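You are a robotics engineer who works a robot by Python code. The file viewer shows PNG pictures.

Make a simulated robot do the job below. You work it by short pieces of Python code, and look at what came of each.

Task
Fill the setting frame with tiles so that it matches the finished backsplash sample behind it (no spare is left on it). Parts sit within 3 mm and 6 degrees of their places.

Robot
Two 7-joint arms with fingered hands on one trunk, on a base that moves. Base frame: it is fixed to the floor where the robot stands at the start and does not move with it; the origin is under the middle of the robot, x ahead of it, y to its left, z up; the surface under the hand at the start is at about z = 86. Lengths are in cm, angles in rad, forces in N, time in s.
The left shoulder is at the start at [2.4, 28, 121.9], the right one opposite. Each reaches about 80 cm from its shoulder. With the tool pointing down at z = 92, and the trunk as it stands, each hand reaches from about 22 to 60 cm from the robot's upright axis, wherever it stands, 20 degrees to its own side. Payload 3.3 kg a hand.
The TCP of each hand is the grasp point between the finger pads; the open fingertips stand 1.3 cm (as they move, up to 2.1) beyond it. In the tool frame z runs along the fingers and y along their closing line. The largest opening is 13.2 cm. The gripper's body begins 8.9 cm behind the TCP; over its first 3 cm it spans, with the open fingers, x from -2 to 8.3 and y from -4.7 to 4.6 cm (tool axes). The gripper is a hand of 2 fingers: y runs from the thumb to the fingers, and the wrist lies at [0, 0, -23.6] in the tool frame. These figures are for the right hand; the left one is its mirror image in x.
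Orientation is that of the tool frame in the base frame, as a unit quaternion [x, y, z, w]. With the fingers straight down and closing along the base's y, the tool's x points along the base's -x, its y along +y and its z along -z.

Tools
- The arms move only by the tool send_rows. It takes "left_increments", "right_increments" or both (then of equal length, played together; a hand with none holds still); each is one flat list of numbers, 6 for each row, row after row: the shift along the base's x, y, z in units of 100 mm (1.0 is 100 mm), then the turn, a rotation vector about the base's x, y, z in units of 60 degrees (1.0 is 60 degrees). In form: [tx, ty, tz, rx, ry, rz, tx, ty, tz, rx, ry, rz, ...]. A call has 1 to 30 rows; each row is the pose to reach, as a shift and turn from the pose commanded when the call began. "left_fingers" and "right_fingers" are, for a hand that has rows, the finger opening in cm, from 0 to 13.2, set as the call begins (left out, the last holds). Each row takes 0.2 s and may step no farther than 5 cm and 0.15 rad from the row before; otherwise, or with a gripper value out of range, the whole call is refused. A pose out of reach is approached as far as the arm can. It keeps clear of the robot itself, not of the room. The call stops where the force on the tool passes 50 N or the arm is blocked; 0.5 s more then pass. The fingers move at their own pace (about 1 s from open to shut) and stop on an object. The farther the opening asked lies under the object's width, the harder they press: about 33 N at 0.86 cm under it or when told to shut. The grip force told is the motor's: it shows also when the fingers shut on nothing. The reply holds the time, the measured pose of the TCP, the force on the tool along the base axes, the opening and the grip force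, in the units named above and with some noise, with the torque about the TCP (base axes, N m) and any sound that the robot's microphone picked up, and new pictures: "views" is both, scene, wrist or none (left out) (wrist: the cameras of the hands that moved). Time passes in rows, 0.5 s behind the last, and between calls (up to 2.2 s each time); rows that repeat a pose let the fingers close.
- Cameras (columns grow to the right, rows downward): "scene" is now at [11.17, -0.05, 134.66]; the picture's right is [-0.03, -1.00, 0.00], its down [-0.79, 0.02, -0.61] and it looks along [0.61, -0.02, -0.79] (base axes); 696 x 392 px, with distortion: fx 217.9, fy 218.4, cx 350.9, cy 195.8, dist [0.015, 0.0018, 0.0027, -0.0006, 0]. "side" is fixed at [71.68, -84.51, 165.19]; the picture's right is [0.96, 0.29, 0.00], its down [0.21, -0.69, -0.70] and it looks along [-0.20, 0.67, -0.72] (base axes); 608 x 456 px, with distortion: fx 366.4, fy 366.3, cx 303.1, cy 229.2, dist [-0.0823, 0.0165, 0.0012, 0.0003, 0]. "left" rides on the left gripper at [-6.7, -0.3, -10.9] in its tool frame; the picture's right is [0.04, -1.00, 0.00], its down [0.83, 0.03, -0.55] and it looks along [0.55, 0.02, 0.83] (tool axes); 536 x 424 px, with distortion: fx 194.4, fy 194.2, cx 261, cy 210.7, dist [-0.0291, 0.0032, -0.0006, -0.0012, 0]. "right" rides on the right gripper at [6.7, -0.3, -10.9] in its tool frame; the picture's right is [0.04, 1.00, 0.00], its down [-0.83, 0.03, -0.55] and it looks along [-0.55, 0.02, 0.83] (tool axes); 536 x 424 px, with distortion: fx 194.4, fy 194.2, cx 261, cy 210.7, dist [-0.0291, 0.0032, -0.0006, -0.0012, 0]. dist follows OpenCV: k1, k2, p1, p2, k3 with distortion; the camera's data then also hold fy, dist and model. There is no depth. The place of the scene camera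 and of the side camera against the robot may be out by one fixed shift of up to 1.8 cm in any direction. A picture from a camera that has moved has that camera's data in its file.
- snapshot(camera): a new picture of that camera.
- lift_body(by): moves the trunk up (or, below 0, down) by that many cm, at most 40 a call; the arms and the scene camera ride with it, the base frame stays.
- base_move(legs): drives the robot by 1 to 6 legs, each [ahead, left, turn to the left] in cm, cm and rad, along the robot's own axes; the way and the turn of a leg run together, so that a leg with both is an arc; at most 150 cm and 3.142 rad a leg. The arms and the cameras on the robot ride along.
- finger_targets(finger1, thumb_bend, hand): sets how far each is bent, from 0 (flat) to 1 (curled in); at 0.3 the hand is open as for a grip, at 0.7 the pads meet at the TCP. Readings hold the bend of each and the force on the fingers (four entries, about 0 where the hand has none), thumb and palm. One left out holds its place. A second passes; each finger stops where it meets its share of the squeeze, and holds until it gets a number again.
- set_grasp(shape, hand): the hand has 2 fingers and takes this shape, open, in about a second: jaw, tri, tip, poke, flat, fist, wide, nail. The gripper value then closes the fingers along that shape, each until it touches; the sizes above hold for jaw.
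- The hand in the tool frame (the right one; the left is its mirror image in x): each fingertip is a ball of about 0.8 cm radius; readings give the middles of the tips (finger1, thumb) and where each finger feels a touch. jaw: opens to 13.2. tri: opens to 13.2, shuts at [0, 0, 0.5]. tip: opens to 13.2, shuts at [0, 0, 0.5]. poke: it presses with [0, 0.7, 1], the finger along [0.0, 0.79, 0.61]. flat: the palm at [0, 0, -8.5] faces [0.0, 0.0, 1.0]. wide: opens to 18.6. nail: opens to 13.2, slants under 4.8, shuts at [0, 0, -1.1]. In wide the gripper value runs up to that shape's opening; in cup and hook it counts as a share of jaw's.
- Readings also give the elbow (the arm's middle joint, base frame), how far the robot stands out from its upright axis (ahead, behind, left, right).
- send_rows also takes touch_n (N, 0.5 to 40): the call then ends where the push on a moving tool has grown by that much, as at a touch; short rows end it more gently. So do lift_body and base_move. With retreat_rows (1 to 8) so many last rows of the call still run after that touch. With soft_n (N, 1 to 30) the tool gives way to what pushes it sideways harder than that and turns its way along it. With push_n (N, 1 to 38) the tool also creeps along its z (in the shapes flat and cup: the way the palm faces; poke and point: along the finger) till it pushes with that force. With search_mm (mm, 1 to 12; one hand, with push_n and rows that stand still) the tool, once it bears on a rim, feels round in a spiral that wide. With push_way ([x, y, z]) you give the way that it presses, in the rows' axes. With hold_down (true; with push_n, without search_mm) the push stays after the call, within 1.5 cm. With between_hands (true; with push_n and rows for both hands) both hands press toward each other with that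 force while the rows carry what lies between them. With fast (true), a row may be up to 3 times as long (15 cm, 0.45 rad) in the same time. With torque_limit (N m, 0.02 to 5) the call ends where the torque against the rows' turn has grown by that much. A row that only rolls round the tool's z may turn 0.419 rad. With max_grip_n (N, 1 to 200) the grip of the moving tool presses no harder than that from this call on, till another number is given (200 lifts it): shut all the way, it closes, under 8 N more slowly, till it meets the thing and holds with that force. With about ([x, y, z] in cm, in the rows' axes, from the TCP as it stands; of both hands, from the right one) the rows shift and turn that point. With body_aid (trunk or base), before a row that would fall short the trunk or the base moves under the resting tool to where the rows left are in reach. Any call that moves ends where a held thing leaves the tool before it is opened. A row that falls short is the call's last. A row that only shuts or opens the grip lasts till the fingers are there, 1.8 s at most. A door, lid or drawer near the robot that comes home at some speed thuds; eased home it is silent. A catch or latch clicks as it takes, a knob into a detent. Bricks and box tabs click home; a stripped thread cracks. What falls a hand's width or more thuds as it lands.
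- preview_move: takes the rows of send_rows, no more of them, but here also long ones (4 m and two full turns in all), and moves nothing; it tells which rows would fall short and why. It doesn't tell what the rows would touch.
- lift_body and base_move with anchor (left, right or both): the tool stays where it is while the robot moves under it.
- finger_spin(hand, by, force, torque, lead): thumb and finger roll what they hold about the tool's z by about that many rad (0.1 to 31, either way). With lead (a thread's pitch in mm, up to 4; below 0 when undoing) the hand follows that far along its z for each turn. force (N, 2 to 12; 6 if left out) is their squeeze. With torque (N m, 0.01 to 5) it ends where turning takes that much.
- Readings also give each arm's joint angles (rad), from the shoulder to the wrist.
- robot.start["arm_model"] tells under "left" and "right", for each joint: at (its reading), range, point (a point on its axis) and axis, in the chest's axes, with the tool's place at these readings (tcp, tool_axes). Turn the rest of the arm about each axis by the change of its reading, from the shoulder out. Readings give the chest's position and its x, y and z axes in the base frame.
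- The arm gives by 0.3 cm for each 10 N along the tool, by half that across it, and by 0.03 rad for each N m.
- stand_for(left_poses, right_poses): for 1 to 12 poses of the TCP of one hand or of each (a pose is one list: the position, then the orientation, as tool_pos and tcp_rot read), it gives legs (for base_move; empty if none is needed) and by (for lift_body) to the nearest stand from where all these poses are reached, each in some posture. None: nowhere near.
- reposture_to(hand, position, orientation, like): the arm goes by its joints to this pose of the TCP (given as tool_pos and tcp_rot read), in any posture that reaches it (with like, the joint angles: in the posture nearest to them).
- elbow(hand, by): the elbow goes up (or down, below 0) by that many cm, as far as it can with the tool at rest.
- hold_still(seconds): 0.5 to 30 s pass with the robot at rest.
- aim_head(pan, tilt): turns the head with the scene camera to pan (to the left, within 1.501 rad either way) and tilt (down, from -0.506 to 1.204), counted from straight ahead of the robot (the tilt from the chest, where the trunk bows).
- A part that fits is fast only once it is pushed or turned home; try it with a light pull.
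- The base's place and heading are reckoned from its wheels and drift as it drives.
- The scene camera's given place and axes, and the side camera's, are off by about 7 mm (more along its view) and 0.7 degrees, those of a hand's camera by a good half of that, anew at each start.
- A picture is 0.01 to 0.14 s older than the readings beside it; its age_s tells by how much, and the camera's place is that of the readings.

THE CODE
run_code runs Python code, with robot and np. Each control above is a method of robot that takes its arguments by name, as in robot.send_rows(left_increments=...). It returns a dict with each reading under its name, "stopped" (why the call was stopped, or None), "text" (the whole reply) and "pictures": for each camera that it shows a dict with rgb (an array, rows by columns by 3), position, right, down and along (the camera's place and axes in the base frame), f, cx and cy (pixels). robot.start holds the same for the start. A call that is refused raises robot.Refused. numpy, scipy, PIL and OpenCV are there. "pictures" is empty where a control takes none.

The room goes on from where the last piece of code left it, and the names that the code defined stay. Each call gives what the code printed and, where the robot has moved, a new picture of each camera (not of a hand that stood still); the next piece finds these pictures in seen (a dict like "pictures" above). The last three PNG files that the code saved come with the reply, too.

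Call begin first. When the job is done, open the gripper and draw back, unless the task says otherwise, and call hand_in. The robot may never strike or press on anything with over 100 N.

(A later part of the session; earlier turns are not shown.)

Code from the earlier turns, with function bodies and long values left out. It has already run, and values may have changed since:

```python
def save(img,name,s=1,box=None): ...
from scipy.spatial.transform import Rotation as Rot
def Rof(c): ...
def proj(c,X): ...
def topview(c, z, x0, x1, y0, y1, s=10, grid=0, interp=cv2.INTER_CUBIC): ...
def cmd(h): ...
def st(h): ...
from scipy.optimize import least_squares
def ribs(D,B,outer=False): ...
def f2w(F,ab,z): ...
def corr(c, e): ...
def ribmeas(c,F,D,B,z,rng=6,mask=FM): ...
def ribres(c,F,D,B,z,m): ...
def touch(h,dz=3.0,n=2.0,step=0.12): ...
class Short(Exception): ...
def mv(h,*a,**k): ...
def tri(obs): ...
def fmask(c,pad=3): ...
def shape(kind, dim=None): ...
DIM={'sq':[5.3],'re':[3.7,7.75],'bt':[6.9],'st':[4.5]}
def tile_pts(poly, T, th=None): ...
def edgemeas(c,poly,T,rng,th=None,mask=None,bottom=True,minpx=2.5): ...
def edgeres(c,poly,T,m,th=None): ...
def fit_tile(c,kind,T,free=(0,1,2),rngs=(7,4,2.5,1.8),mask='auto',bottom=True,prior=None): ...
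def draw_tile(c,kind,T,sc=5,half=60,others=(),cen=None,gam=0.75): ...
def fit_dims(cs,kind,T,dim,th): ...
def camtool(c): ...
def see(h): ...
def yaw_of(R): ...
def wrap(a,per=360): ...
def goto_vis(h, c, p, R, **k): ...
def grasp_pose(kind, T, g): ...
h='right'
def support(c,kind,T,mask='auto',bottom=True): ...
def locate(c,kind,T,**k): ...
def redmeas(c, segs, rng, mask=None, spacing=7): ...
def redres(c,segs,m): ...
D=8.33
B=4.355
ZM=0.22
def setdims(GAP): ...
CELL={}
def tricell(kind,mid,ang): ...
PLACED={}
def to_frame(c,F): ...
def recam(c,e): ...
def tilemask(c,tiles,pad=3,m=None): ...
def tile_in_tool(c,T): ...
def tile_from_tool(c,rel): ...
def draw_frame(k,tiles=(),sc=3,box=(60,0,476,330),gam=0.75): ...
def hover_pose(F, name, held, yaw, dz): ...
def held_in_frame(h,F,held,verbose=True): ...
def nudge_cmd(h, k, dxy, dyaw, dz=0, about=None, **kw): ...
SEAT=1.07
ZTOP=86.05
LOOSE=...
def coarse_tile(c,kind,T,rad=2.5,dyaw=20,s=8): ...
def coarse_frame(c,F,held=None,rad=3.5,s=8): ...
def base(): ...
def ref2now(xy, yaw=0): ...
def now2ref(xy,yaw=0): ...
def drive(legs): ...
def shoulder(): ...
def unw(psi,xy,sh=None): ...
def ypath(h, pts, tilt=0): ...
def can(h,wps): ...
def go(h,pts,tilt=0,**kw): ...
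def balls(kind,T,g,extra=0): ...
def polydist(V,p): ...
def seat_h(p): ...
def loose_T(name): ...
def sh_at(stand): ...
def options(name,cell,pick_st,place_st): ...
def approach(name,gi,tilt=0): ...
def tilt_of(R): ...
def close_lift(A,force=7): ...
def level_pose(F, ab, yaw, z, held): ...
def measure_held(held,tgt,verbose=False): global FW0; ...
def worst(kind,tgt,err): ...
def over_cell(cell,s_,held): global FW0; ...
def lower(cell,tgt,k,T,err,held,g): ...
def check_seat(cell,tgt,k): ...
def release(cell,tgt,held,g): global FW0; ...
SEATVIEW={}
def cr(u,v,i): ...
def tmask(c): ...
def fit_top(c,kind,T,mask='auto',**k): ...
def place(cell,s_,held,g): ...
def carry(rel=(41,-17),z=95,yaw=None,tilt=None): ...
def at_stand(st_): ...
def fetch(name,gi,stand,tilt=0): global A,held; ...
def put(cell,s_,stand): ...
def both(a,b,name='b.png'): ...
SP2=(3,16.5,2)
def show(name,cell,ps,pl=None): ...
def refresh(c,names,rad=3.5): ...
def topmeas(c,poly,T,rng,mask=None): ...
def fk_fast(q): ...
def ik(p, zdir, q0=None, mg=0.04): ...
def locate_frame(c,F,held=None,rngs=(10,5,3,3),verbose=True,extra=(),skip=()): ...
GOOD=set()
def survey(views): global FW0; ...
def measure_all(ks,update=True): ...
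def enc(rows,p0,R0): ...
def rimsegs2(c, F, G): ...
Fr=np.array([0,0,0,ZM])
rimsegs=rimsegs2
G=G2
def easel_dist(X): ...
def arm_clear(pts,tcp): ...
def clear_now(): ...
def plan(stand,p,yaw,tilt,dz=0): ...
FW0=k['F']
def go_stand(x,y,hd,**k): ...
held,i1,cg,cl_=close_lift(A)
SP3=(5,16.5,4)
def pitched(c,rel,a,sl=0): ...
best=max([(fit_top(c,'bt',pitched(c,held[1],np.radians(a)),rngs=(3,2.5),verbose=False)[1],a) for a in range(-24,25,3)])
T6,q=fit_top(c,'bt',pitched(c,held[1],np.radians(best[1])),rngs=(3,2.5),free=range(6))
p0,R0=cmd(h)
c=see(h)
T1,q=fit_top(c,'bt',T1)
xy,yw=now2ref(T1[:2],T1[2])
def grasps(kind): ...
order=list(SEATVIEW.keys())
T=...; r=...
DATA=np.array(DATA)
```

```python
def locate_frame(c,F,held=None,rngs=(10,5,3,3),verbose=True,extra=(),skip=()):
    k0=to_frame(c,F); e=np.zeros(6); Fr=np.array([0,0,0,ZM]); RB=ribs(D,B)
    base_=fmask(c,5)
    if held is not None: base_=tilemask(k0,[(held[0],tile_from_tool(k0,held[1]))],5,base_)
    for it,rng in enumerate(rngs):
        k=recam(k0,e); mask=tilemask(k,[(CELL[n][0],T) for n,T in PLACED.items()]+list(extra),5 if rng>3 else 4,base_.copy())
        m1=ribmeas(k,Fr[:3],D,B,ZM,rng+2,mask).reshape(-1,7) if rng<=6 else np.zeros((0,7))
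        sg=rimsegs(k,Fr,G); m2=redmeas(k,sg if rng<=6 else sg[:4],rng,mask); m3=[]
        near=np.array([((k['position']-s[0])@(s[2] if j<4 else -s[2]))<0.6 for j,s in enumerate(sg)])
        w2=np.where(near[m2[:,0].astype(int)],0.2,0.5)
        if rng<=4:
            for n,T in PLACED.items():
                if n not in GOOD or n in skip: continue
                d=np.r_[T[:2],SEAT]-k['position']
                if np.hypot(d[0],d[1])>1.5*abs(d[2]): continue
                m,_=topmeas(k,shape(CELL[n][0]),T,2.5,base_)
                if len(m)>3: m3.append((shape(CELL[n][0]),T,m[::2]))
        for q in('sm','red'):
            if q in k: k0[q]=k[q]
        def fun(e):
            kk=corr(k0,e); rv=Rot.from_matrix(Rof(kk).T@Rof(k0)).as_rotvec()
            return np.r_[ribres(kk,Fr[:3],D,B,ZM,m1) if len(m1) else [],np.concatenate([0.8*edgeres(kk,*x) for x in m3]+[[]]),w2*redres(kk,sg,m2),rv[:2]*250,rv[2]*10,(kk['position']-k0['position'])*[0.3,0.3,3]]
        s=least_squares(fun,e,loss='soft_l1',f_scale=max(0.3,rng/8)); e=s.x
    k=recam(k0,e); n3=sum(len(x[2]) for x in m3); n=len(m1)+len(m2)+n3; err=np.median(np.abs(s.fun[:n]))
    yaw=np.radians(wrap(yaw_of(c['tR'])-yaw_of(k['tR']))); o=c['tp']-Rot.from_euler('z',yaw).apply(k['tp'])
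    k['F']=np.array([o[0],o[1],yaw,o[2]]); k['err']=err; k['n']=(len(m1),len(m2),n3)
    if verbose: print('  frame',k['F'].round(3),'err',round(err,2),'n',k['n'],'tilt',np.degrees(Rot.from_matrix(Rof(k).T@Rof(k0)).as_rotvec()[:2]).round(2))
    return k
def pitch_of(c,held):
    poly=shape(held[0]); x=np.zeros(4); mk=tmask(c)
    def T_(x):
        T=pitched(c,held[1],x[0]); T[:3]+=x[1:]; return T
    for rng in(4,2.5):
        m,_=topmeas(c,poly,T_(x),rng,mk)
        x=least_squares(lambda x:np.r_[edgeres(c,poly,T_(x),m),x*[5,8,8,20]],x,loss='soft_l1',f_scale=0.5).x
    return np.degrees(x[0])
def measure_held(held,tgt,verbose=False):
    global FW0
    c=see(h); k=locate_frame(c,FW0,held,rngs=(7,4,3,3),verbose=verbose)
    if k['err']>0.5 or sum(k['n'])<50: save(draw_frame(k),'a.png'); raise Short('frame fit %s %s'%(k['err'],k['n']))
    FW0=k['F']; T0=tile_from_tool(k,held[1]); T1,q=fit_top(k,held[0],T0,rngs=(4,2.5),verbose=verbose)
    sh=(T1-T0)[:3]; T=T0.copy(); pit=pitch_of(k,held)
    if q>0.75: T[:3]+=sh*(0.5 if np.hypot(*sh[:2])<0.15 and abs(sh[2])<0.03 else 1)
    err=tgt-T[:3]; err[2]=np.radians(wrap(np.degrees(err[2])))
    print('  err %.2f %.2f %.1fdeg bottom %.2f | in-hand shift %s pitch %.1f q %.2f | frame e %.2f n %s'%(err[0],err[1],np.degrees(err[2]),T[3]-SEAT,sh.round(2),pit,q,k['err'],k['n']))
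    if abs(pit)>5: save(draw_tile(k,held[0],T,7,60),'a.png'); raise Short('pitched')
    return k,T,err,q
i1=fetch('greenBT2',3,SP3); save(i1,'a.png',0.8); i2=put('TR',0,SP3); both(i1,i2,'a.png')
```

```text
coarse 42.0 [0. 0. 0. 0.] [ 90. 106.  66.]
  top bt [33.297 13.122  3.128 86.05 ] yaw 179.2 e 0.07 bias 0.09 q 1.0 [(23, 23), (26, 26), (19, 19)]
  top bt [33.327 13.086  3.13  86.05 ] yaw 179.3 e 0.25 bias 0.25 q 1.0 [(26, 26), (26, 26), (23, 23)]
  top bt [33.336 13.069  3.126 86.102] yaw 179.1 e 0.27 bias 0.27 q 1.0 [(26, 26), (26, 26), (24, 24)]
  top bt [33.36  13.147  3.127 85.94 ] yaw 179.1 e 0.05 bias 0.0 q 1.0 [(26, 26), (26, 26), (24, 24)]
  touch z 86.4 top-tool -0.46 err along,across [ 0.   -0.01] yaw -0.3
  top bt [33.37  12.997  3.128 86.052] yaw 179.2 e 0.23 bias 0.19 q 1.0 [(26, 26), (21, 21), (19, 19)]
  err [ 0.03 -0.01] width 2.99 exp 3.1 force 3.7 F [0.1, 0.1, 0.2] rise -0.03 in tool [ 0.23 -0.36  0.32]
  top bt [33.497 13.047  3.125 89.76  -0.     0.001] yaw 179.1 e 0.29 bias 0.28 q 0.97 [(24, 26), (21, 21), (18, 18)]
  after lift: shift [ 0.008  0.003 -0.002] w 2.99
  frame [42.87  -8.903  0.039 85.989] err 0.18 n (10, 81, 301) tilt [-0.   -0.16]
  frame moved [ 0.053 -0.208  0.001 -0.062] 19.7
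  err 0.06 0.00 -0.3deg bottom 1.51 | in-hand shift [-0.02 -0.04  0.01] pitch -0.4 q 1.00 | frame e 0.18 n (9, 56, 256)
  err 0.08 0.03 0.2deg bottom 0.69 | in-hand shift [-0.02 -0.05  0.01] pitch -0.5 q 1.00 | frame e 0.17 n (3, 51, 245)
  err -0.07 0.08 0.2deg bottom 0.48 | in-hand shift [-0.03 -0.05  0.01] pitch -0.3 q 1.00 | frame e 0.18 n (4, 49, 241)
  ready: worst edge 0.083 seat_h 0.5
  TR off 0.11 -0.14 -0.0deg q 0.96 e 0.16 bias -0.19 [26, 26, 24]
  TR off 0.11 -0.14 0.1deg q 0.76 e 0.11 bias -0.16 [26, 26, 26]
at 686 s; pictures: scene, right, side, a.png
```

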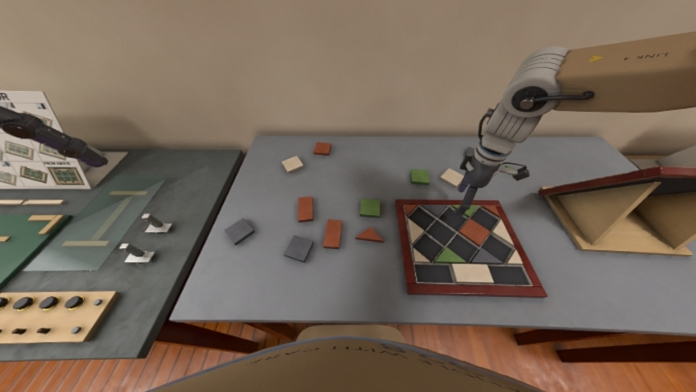

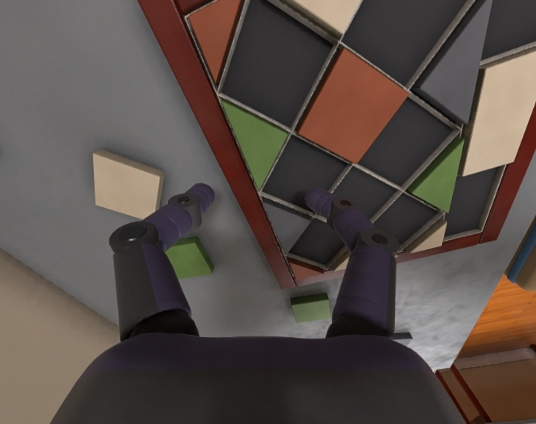

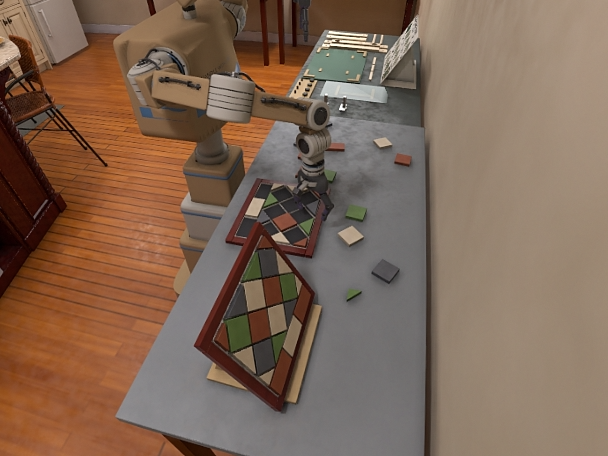

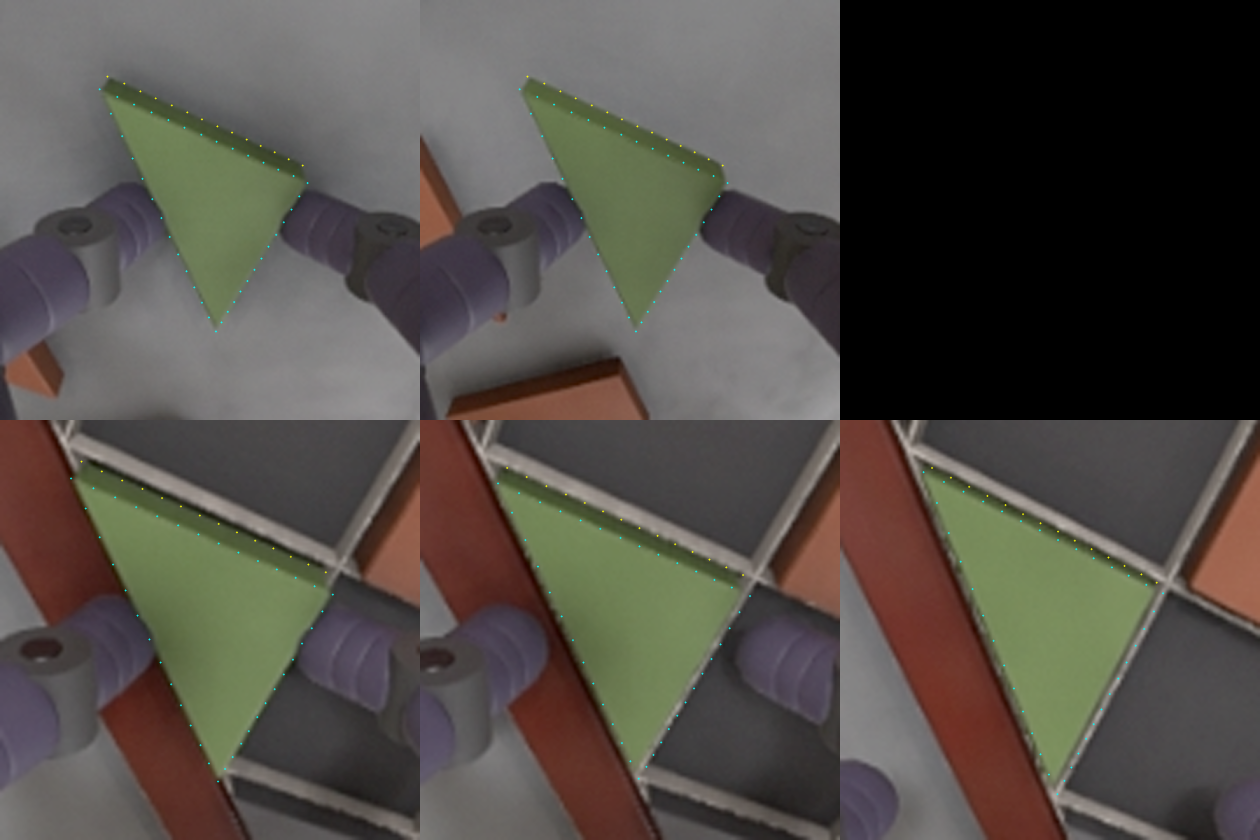

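```python
def survey(views):
    global FW0
    ks=[]
    for p,yw in views:
        pw=f2w(FW0,p[:2],FW0[3]+p[2]); p0,R0=cmd(h)
        go(h,[(np.r_[p0[:2],max(p0[2],91)],yaw_of(R0),tilt_of(R0)),(pw,yw+np.degrees(FW0[2]))],0,fingers=13,hold=3)
        c=see(h); sc_,F=coarse_frame(c,FW0,rad=1.5); k=locate_frame(c,F); FW0=k['F']; ks.append(k)
    return ks
ks=survey([((0,-3,9),180),((3,-1,9),90),((6,-3,9),0),((-3,0,10),0)]); measure_all(ks)
save(np.hstack([topview(k,SEAT,2,11,-10,1,48) for k in ks[:3]]),'a.png')
```

```text
frame [42.698 -8.685  0.039 86.094] err 0.15 n (20, 113, 310) tilt [0.12 0.11]
  frame [42.89  -8.844  0.039 86.093] err 0.17 n (20, 76, 310) tilt [-0.03 -0.19]
  frame [42.844 -8.835  0.039 86.021] err 0.14 n (20, 55, 239) tilt [-0.37 -0.22]
  frame [42.876 -8.793  0.039 86.103] err 0.12 n (20, 106, 294) tilt [-0.27 -0.1 ]
   R2   off  0.03  0.05 (0.6 mm)  -0.1 deg  q 0.93 e 0.25 views 4 | top 1.13 tilt [ 0.1 -0.3]
   BR   off  0.02 -0.09 (0.9 mm)   0.0 deg  q 0.99 e 0.15 views 4 | top 1.08 tilt [-0.3 -0.8]
   cBL  off -0.02 -0.04 (0.4 mm)  -0.1 deg  q 1.00 e 0.20 views 3 | top 1.06 tilt [-2.4  0.1]
   BL   off  0.05 -0.05 (0.7 mm)  -0.2 deg  q 0.99 e 0.19 views 4 | top 1.05 tilt [0.6 0.4]
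   TL   off  0.03 -0.05 (0.6 mm)   0.7 deg  q 0.86 e 0.21 views 4 | top 1.14 tilt [ 0.3 -0.1]
   SL   off -0.01 -0.02 (0.2 mm)  -0.5 deg  q 1.00 e 0.12 views 4 | top 1.03 tilt [-0.8  0.3]
   cTR  off -0.04 -0.05 (0.6 mm)  -0.3 deg  q 0.99 e 0.15 views 4 | top 1.06 tilt [1.6 0.6]
   cBR  off -0.02  0.01 (0.3 mm)  -0.7 deg  q 1.00 e 0.14 views 4 | top 1.10 tilt [ 1.4 -2.1]
   SR   off  0.03  0.02 (0.4 mm)   0.2 deg  q 1.00 e 0.12 views 4 | top 1.05 tilt [ 0.8 -0.6]
   cTL  off -0.03 -0.02 (0.4 mm)  -0.2 deg  q 0.98 e 0.17 views 4 | top 1.01 tilt [-2.4  0.2]
   E2   off  0.01 -0.07 (0.7 mm)  -0.1 deg  q 0.94 e 0.22 views 4 | top 1.10 tilt [-0.1  0.9]
   TR   off  0.08 -0.15 (1.7 mm)   0.2 deg  q 0.99 e 0.16 views 4 | top 1.10 tilt [-1.1 -0.4]
at 700 s; pictures: scene, right, side, a.png
```

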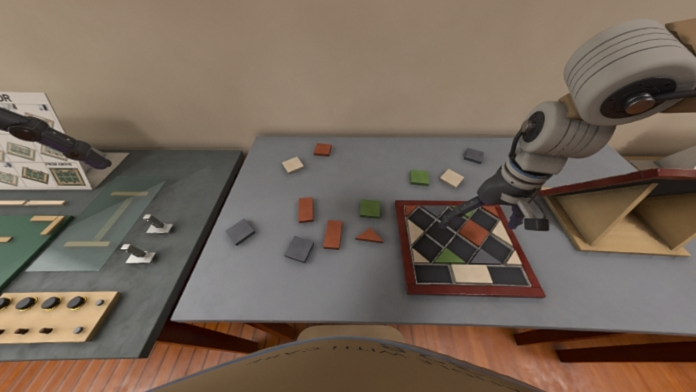

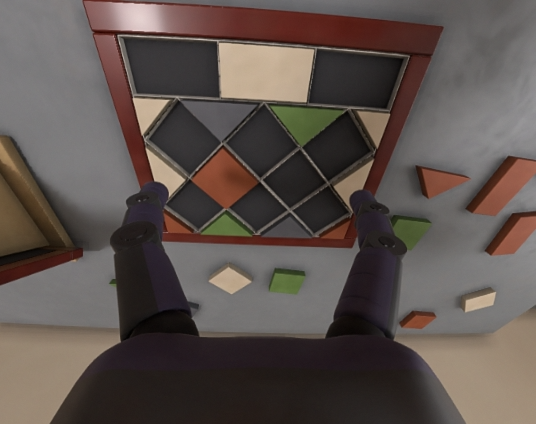

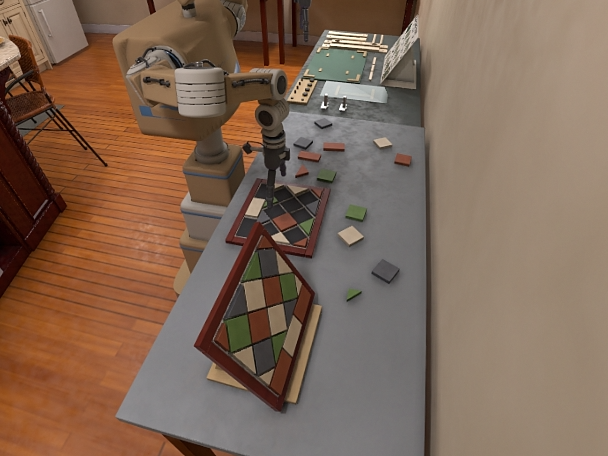

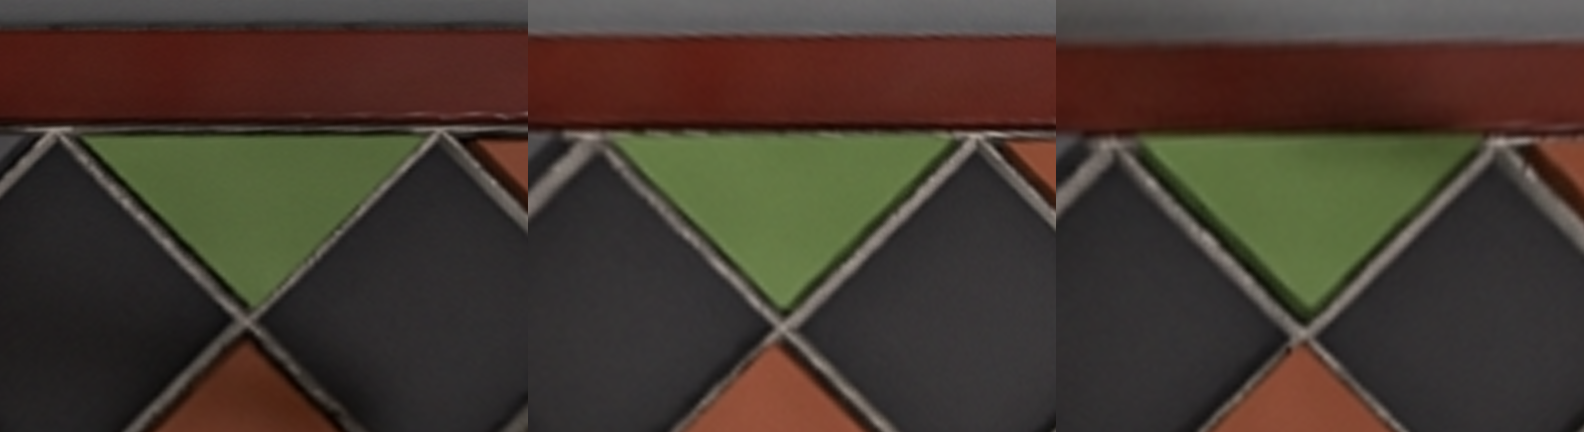

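```python
SM=(3,16.5,42)
o=show('redRE1','E3',SM); show('redRE1','E1',SM); show('redRE2','E1',SM); show('redRE2','E3',SM)
i1=fetch('redRE1',o[0][1],SM); save(i1,'a.png',0.8); i2=put('E3',o[0][2],SP2); both(i1,i2,'a.png')
```

```text
redRE1 E3 [(10.35, 1.0, 180.0, -2.0, -57.0, 92.0, 105.0, 0.85, 1.5), (10.45, 1.0, 0.0, -2.0, -57.0, -88.0, -75.0, 0.85, 1.5), (10.64, 0.0, 0.0, 178.0, 123.0, 92.0, 105.0, 0.85, 1.5), (10.74, 0.0, 180.0, 178.0, 123.0, -88.0, -75.0, 0.85, 1.5)]
redRE1 E1 [(9.23, 1.0, 180.0, -2.0, -57.0, 92.0, 71.0, 0.78, 1.5), (9.52, 0.0, 0.0, 178.0, 123.0, 92.0, 71.0, 0.78, 1.5), (11.28, 2.0, 0.0, 88.0, 33.0, 2.0, -19.0, 1.07, 4.7), (12.42, 2.0, 180.0, 88.0, 33.0, -178.0, 161.0, 1.07, 4.7)]
redRE2 E1 [(9.07, 0.0, 0.0, 11.0, -42.0, 92.0, 71.0, 0.78, 4.6), (9.68, 1.0, 180.0, -169.0, 138.0, 92.0, 71.0, 0.78, 4.6), (11.44, 3.0, 180.0, 101.0, 48.0, 2.0, -19.0, 1.07, 2.7), (12.58, 3.0, 0.0, 101.0, 48.0, -178.0, 161.0, 1.07, 2.7)]
redRE2 E3 [(10.19, 0.0, 0.0, 11.0, -42.0, 92.0, 105.0, 0.85, 4.6), (10.29, 0.0, 180.0, 11.0, -42.0, -88.0, -75.0, 0.85, 4.6), (10.8, 1.0, 180.0, -169.0, 138.0, 92.0, 105.0, 0.85, 4.6), (10.9, 1.0, 0.0, -169.0, 138.0, -88.0, -75.0, 0.85, 4.6)]
  base [2.79, 17.02, 0.7] None
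  coarse 69.6 [ 0.12 -0.25  0.    0.  ] [120.  67.  46.]
  top re [41.25  23.279  1.541 86.05 ] yaw 88.3 e 0.2 bias -0.2 q 1.0 [(19, 19), (26, 26), (15, 15), (26, 26)]
  top re [41.375 23.29   1.539 86.05 ] yaw 88.2 e 0.17 bias -0.16 q 0.99 [(22, 23), (26, 26), (17, 17), (26, 26)]
  top re [41.545 23.259  1.541 86.077] yaw 88.3 e 0.18 bias -0.15 q 0.99 [(25, 26), (26, 26), (19, 19), (26, 26)]
  top re [41.532 23.258  1.541 86.112] yaw 88.3 e 0.22 bias -0.07 q 1.0 [(26, 26), (26, 26), (19, 19), (26, 26)]
  touch z 86.38 top-tool -0.27 err along,across [0.05 0.02] yaw 0.1
  top re [41.501 23.475  1.541 86.027] yaw 88.3 e 0.22 bias -0.22 q 0.98 [(24, 26), (23, 23), (19, 19), (20, 20)]
  err [0.07 0.02] width 3.56 exp 3.97 force 6.6 F [-1.4, 0.0, 1.3] rise -0.0 in tool [-0.12  0.14  0.35]
  top re [41.36  23.469  1.537 89.299 -0.001 -0.   ] yaw 88.1 e 0.18 bias -0.3 q 0.77 [(25, 26), (22, 22), (0, 19), (20, 20)]
  after lift: shift [-0.224  0.007 -0.003] w 3.55
  base [3.11, 17.23, 0.003] None
  frame [42.781 -8.798  0.037 85.98 ] err 0.09 n (5, 88, 171) tilt [-0.03 -0.15]
  frame moved [-0.095 -0.005 -0.002 -0.123] 26.1
  err 0.02 -0.11 0.1deg bottom 1.46 | in-hand shift [-0.    0.03  0.  ] pitch 1.0 q 0.99 | frame e 0.14 n (0, 84, 154)
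  err -0.07 0.07 -0.3deg bottom 1.03 | in-hand shift [-0.    0.03 -0.  ] pitch 1.0 q 1.00 | frame e 0.13 n (0, 83, 131)
  err 0.00 0.04 0.0deg bottom 0.88 | in-hand shift [-0.    0.03 -0.  ] pitch 1.0 q 1.00 | frame e 0.16 n (0, 87, 132)
  ready: worst edge 0.035 seat_h 0.85
  E3 off -0.03 0.01 -0.1deg q 1.00 e 0.16 bias -0.05 [24, 26, 18, 26]
  E3 off -0.03 -0.02 0.1deg q 1.00 e 0.17 bias -0.16 [23, 26, 17, 26]
at 733 s; pictures: scene, right, left, side, a.png
```

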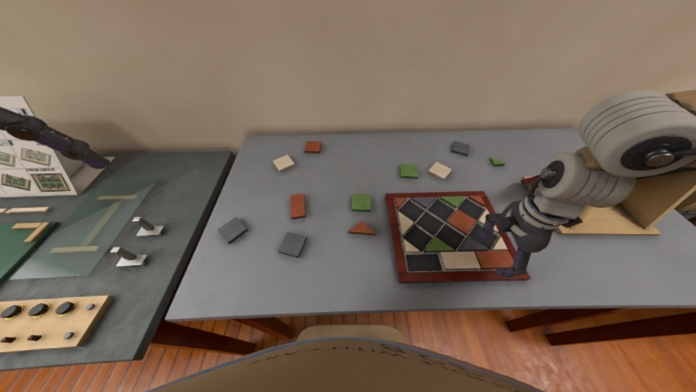

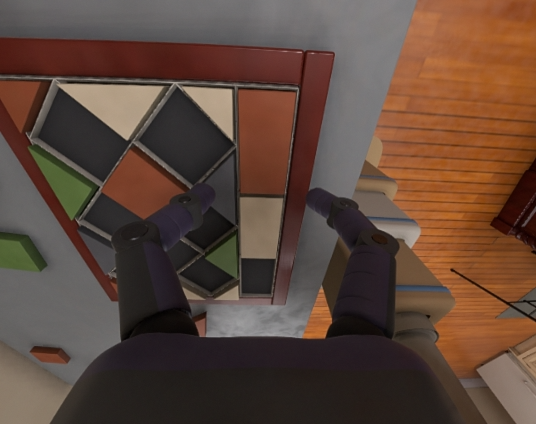

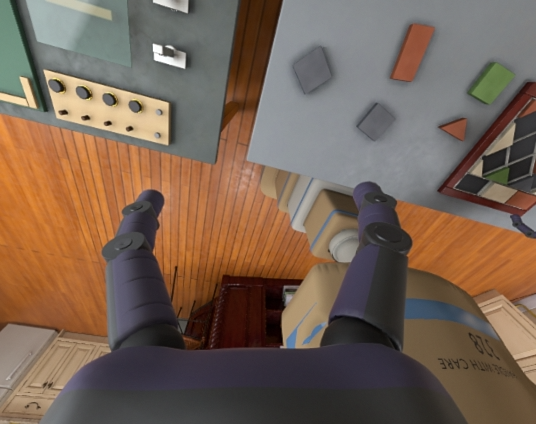

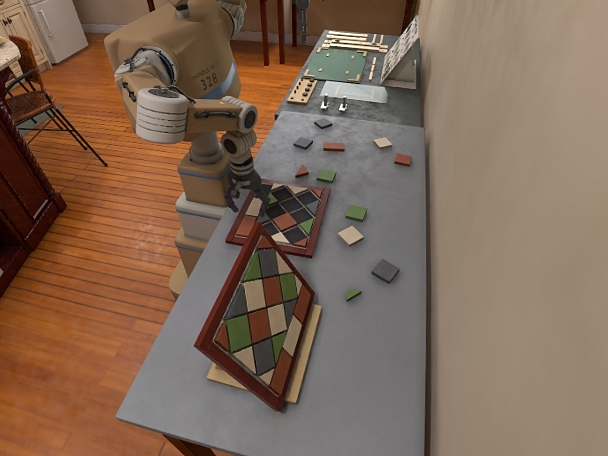

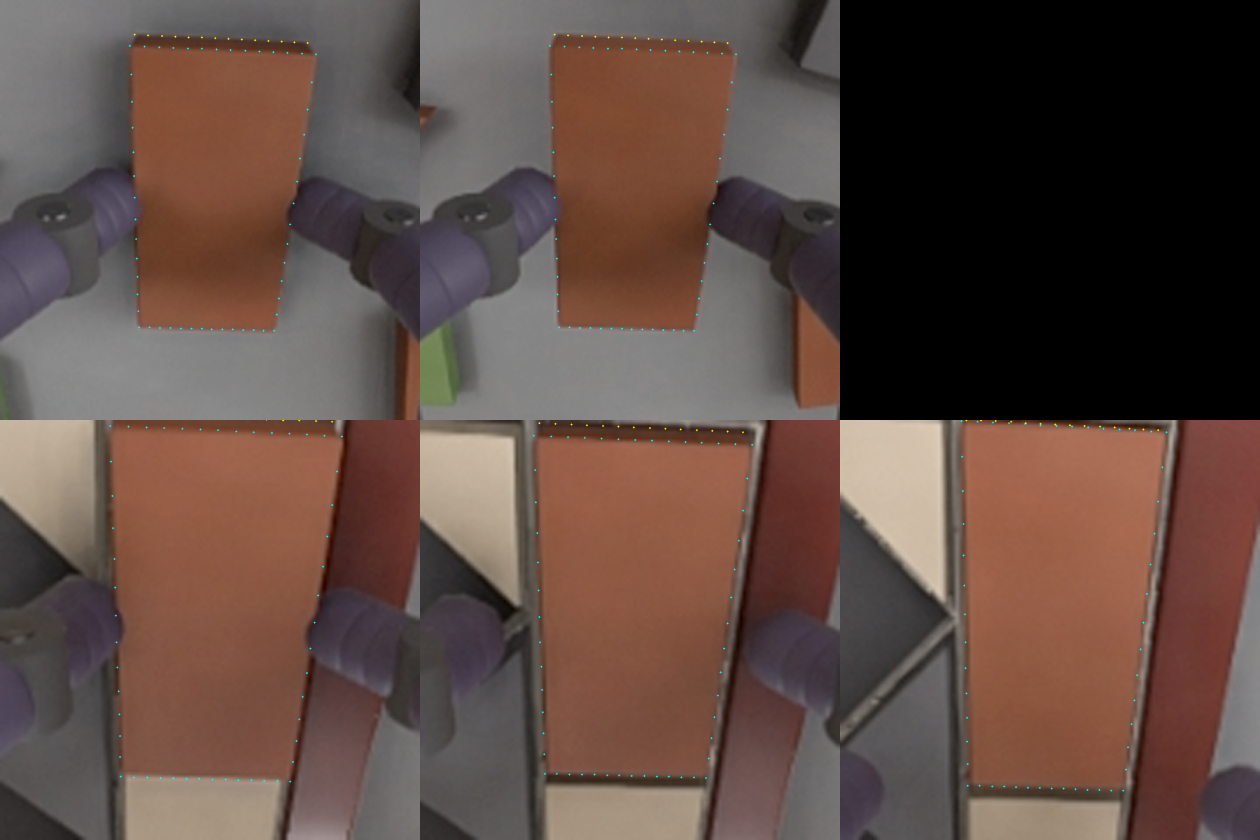

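```python
GOOD.add('E3')
SM=(3,16.5,48)
i1=fetch('redRE2',0,SM); save(i1,'a.png',0.8); i2=put('E1',0,SP2); both(i1,i2,'a.png'); GOOD.add('E1')
SF6=(7,18,62)
print(plan(SF6,[74,32,92],0,0,4.3),plan(SF6,[74,32,86.4],0,0,4.3))
o=show('redSQ','R1',SF6)
```

```text
base [3.21, 17.02, 0.83] None
  coarse 66.6 [ 0.25 -0.38  0.    0.  ] [107.  59.  40.]
  top re [48.878 32.016 -1.376 86.05 ] yaw -78.8 e 0.17 bias -0.19 q 0.93 [(14, 14), (26, 26), (12, 18), (26, 26)]
  top re [48.774 32.05  -1.374 86.05 ] yaw -78.7 e 0.16 bias 0.23 q 0.89 [(7, 17), (26, 26), (23, 23), (26, 26)]
  top re [48.836 32.126 -1.374 86.036] yaw -78.7 e 0.23 bias -0.06 q 1.0 [(19, 19), (26, 26), (26, 26), (26, 26)]
  top re [48.838 32.126 -1.374 86.026] yaw -78.7 e 0.22 bias -0.08 q 0.99 [(19, 19), (25, 26), (26, 26), (26, 26)]
  touch z 86.34 top-tool -0.31 err along,across [ 0.03 -0.14] yaw -0.2
  top re [48.843 32.278 -1.371 85.986] yaw -78.6 e 0.14 bias -0.12 q 1.0 [(19, 19), (20, 20), (26, 26), (21, 21)]
  err [ 0.04 -0.14] width 3.51 exp 3.97 force 7.3 F [-0.2, -0.4, 1.2] rise -0.02 in tool [-0.07  0.05  0.33]
  top re [48.824 32.422 -1.372 89.468  0.002  0.002] yaw -78.6 e 0.12 bias 0.07 q 1.0 [(19, 19), (20, 20), (26, 26), (21, 21)]
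  after lift: shift [-0.003  0.01  -0.001] w 3.51
  base [2.86, 17.09, -0.018] None
  frame [42.763 -8.934  0.034 86.058] err 0.14 n (20, 35, 161) tilt [ 0.04 -0.09]
  frame moved [ 0.055 -0.209 -0.002 -0.084] 10.5
  err -0.17 0.01 -0.1deg bottom 1.48 | in-hand shift [-0.03  0.04  0.  ] pitch -0.0 q 0.92 | frame e 0.21 n (20, 33, 143)
  err 0.04 -0.09 -0.1deg bottom 1.45 | in-hand shift [-0.02  0.04  0.  ] pitch -0.9 q 0.85 | frame e 0.23 n (20, 32, 143)
  err -0.02 0.04 -0.0deg bottom 0.97 | in-hand shift [-0.02  0.03  0.  ] pitch 0.5 q 1.00 | frame e 0.22 n (20, 32, 105)
  ready: worst edge 0.045 seat_h 0.78
  E1 off -0.01 0.04 0.5deg q 0.99 e 0.20 bias -0.03 [18, 26, 24, 26]
  E1 off -0.00 -0.00 0.6deg q 0.98 e 0.20 bias -0.17 [17, 26, 23, 26]
(True, array([ 1.77,  0.73, -2.34,  0.91, -1.11,  0.49,  1.  ]), {'upper': np.float64(45.8), 'fore': np.float64(57.4), 'hand': np.float64(69.0)}, array([ 59.5,  17.7, 128.3])) (True, array([ 1.61,  0.69, -2.34,  0.81, -0.98,  0.5 ,  1.  ]), {'upper': np.float64(45.8), 'fore': np.float64(57.3), 'hand': np.float64(68.8)}, array([ 59. ,  18.9, 124.5]))
redSQ R1 [(3.53, 0.0, 0.0, -2.0, -31.0, 47.0, 37.0, 0.28, 5.3), (4.14, 0.0, 270.0, -2.0, -31.0, -43.0, -53.0, 0.28, 5.3), (4.53, 0.0, 90.0, -2.0, -31.0, 137.0, 127.0, 0.28, 5.3), (6.38, 1.0, 270.0, 88.0, 59.0, 47.0, 37.0, 0.28, 6.3)]
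at 771 s; pictures: scene, right, left, side, a.png
```

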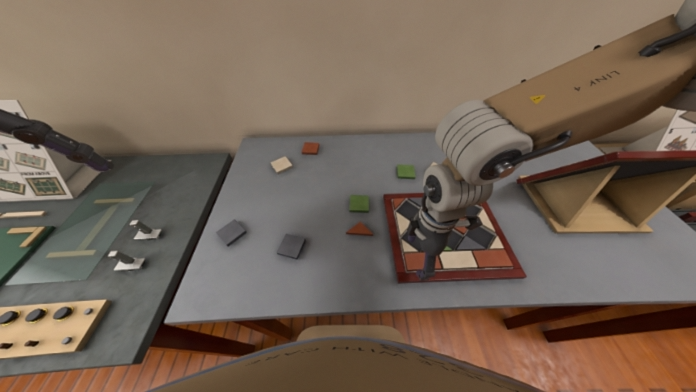

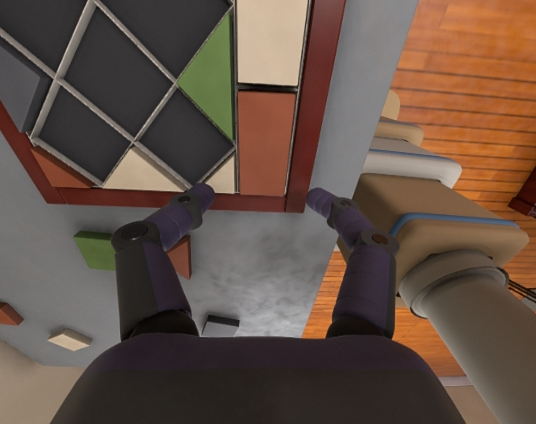

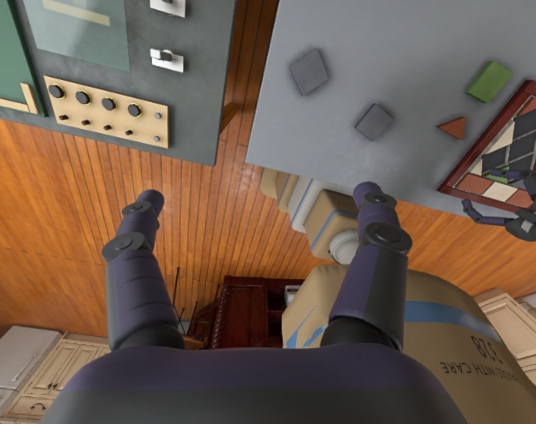

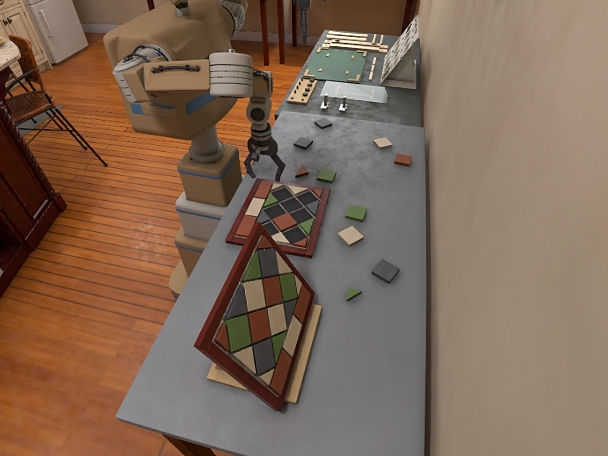

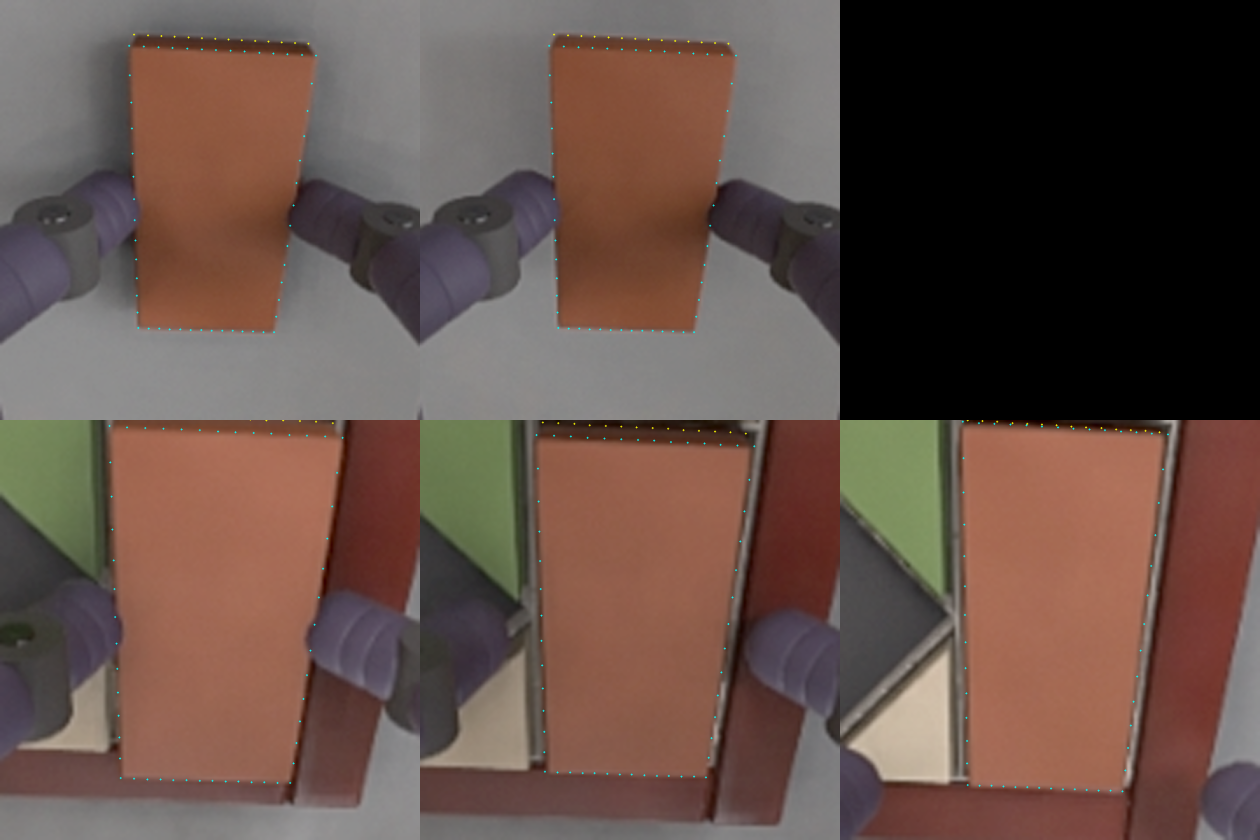

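```python
i1=fetch('redSQ',0,SF6); save(i1,'a.png',0.8); i2=put('R1',0,SP2); both(i1,i2,'a.png'); GOOD.add('R1')
SM2=(4,16.5,22)
for n,cl in [('greenSQ1','A1'),('greenSQ2','A6'),('creamSQ2','A2')]: show(n,cl,SM2,SP2)
print(LOOSE)
```

```text
base [7.1, 18.6, 1.062] None
  coarse 50.5 [ 0.38  0.5  -0.04  0.  ] [117.  64.  44.]
  top sq [74.845 30.948 -0.072 86.05 ] yaw -4.1 e 0.16 bias -0.13 q 0.94 [(21, 21), (19, 24), (21, 21), (20, 20)]
  top sq [75.106 30.893 -0.073 86.05 ] yaw -4.2 e 0.17 bias -0.06 q 0.93 [(25, 25), (19, 26), (25, 25), (25, 25)]
  top sq [75.018 30.896 -0.075 86.008] yaw -4.3 e 0.3 bias 0.25 q 0.85 [(26, 26), (10, 26), (26, 26), (26, 26)]
  top sq [75.055 30.896 -0.075 85.958] yaw -4.3 e 0.42 bias 0.11 q 0.89 [(26, 26), (15, 26), (26, 26), (26, 26)]
  touch z 86.31 top-tool -0.35 err along,across [0.01 0.13] yaw 0.2
  top sq [75.277 30.809 -0.078 85.958] yaw -4.5 e 0.37 bias 0.01 q 0.94 [(18, 18), (24, 26), (16, 19), (26, 26)]
  err [0.04 0.13] width 5.01 exp 5.5 force 6.8 F [0.2, -0.1, 0.6] rise 0.09 in tool [-0.09  0.01  0.44]
  top sq [74.985 30.751 -0.072 89.521 -0.003  0.003] yaw -4.1 e 0.25 bias -0.2 q 0.95 [(18, 18), (22, 26), (18, 18), (26, 26)]
  after lift: shift [-0.063  0.     0.006] w 5.0
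  base [2.71, 17.1, -0.01] None
  frame [42.631 -8.986  0.032 85.969] err 0.13 n (5, 58, 334) tilt [-0.15 -0.25]
  frame moved [-0.205 -0.132 -0.002 -0.117] 20.4
  err 0.01 0.09 -0.4deg bottom 1.48 | in-hand shift [-0.01 -0.    0.01] pitch -1.8 q 0.93 | frame e 0.14 n (5, 55, 335)
  err -0.05 -0.08 -0.0deg bottom 0.51 | in-hand shift [-0.02  0.02  0.01] pitch -1.8 q 0.85 | frame e 0.16 n (0, 52, 327)
  err -0.02 -0.10 -0.1deg bottom 0.33 | in-hand shift [-0.   -0.    0.02] pitch -1.9 q 0.78 | frame e 0.17 n (0, 52, 323)
  err 0.07 0.05 -0.0deg bottom 0.34 | in-hand shift [-0.01  0.02  0.01] pitch -1.9 q 0.84 | frame e 0.16 n (0, 54, 328)
  err -0.07 0.00 0.4deg bottom 0.39 | in-hand shift [0.01 0.03 0.01] pitch -1.8 q 0.74 | frame e 0.16 n (0, 52, 324)
  ready: worst edge 0.068 seat_h 0.28
  R1 off 0.04 -0.03 0.1deg q 0.94 e 0.15 bias 0.07 [26, 26, 26, 26]
  R1 off 0.03 -0.03 0.1deg q 0.97 e 0.16 bias -0.11 [26, 26, 26, 26]
greenSQ1 A1 [(11.22, 1.0, 270.0, 87.0, 54.0, 47.0, 33.0, 1.07, 1.3), (11.46, 0.0, 0.0, -3.0, -36.0, 47.0, 33.0, 1.07, 2.6), (11.94, 1.0, 180.0, 87.0, 54.0, -43.0, -57.0, 1.07, 1.3), (12.18, 0.0, 270.0, -3.0, -36.0, -43.0, -57.0, 1.07, 2.6)]
greenSQ2 A6 [(11.47, 0.0, 0.0, -5.0, -12.0, 47.0, 58.0, 1.07, 1.2), (11.63, 0.0, 270.0, -5.0, -12.0, -43.0, -32.0, 1.07, 1.2), (11.77, 1.0, 270.0, 85.0, 78.0, 47.0, 58.0, 1.07, 4.6), (11.93, 1.0, 180.0, 85.0, 78.0, -43.0, -32.0, 1.07, 4.6)]
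creamSQ2 A2 [(11.36, 0.0, 0.0, 50.0, 55.0, 47.0, 44.0, 1.07, 4.1), (11.57, 3.0, 90.0, -40.0, -35.0, 47.0, 44.0, 1.07, 3.1), (11.83, 0.0, 270.0, 50.0, 55.0, -43.0, -46.0, 1.07, 4.1), (12.04, 3.0, 0.0, -40.0, -35.0, -43.0, -46.0, 1.07, 3.1)]
{'redBT': ('bt', 41.5, 14.5, -3), 'greenSQ1': ('sq', 50.4, 14.6, -1), 'greySQ1': ('sq', 36.7, 32.2, -13), 'greySQ2': ('sq', np.float64(40.20174187763426), np.float64(48.8999993931724), np.float64(50.5)), 'creamSQ1': ('sq', np.float64(65.75121925366123), np.float64(41.24982538745725), np.float64(35.0)), 'greenSQ2': ('sq', np.float64(63.57442988512523), np.float64(-1.174202607867458), np.float64(-2.5)), 'creamSQ2': ('sq', np.float64(63.94977178784639), np.float64(-11.349316402312315), np.float64(52.0)), 'greySQ3': ('sq', np.float64(75.58406262261094), np.float64(-21.245399826880323), np.float64(-20.0)), 'greenST': ('st', np.float64(68.37652379395539), np.float64(-31.125594244227546), np.float64(140.0))}
at 814 s; pictures: scene, right, left, side, a.png
```

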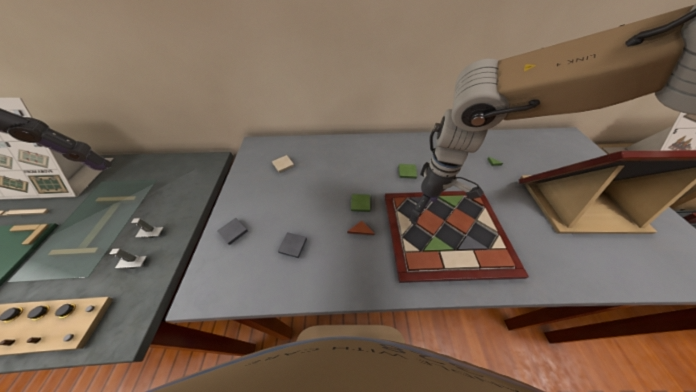

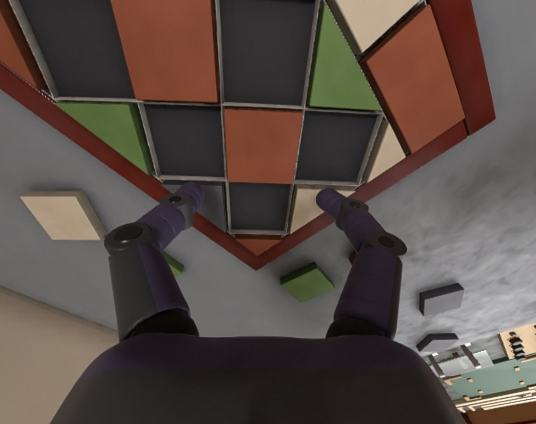

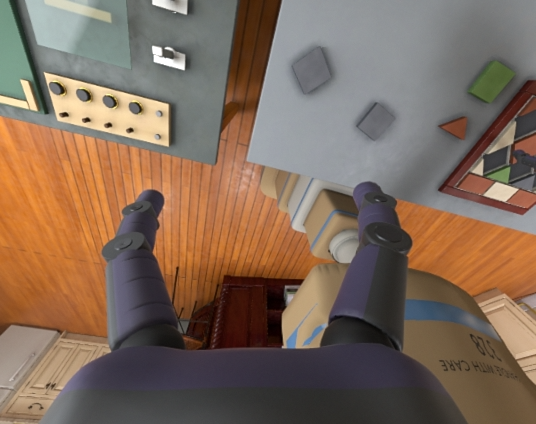

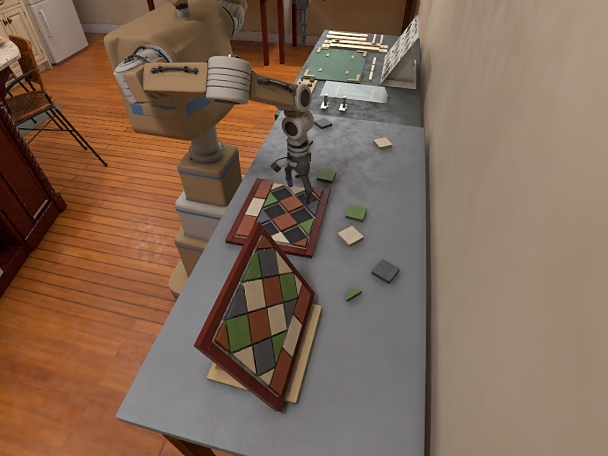

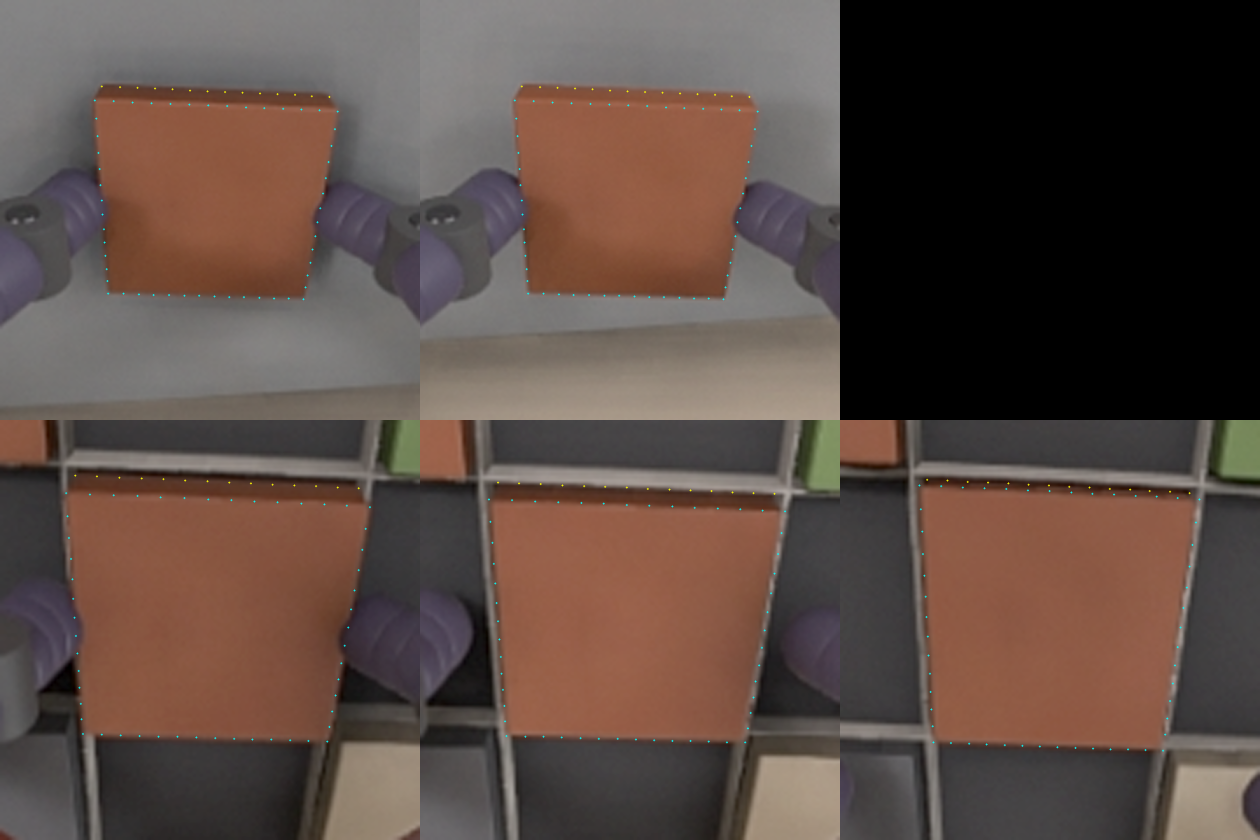

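```python
SM2=(6,16.5,22)
i1=fetch('greenSQ1',0,SM2); save(i1,'a.png',0.8); i2=put('A1',0,SM2); both(i1,i2,'a.png')
```

```text
base [5.5, 16.85, 0.348] None
  coarse 32.0 [-0.12 -0.25  0.    0.  ] [ 87. 103.  60.]
  top sq [50.055 13.402 -0.054 86.05 ] yaw -3.1 e 0.16 bias 0.17 q 1.0 [(22, 22), (25, 25), (22, 22), (21, 21)]
  top sq [50.057 13.403 -0.057 86.05 ] yaw -3.3 e 0.12 bias -0.02 q 1.0 [(25, 25), (26, 26), (25, 25), (25, 25)]
  top sq [49.879 13.349 -0.054 86.068] yaw -3.1 e 0.12 bias 0.14 q 0.99 [(26, 26), (25, 26), (26, 26), (26, 26)]
  top sq [49.9   13.348 -0.055 86.025] yaw -3.1 e 0.11 bias 0.03 q 0.98 [(26, 26), (24, 26), (26, 26), (26, 26)]
  touch z 86.37 top-tool -0.34 err along,across [ 0.   -0.11] yaw -0.1
  top sq [49.924 13.417 -0.052 86.018] yaw -3.0 e 0.12 bias -0.03 q 1.0 [(18, 18), (26, 26), (17, 17), (26, 26)]
  err [ 0.03 -0.11] width 5.11 exp 5.5 force 7.0 F [0.4, 0.2, -0.3] rise -0.01 in tool [-0.03 -0.04  0.34]
  top sq [49.921 13.389 -0.05  89.513  0.001  0.001] yaw -2.9 e 0.13 bias 0.04 q 0.94 [(18, 18), (21, 26), (17, 17), (26, 26)]
  after lift: shift [-0.005 -0.005  0.002] w 5.06
  frame [42.914 -9.033  0.036 86.026] err 0.13 n (0, 48, 253) tilt [-0.18 -0.07]
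  frame moved [ 0.255 -0.108  0.005 -0.063] 14.7
  err 0.02 0.08 -0.4deg bottom 1.63 | in-hand shift [0.01 0.01 0.  ] pitch -0.8 q 0.94 | frame e 0.18 n (0, 48, 236)
  err 0.03 -0.06 0.0deg bottom 1.09 | in-hand shift [ 0.04 -0.02  0.  ] pitch -0.8 q 1.00 | frame e 0.16 n (0, 46, 229)
  ready: worst edge 0.068 seat_h 1.07
  A1 off 0.01 0.05 -0.4deg q 0.95 e 0.12 bias 0.01 [26, 26, 26, 26]
  A1 off 0.03 0.04 -0.7deg q 1.00 e 0.21 bias 0.12 [26, 26, 26, 25]
at 840 s; pictures: scene, right, left, side, a.png
```

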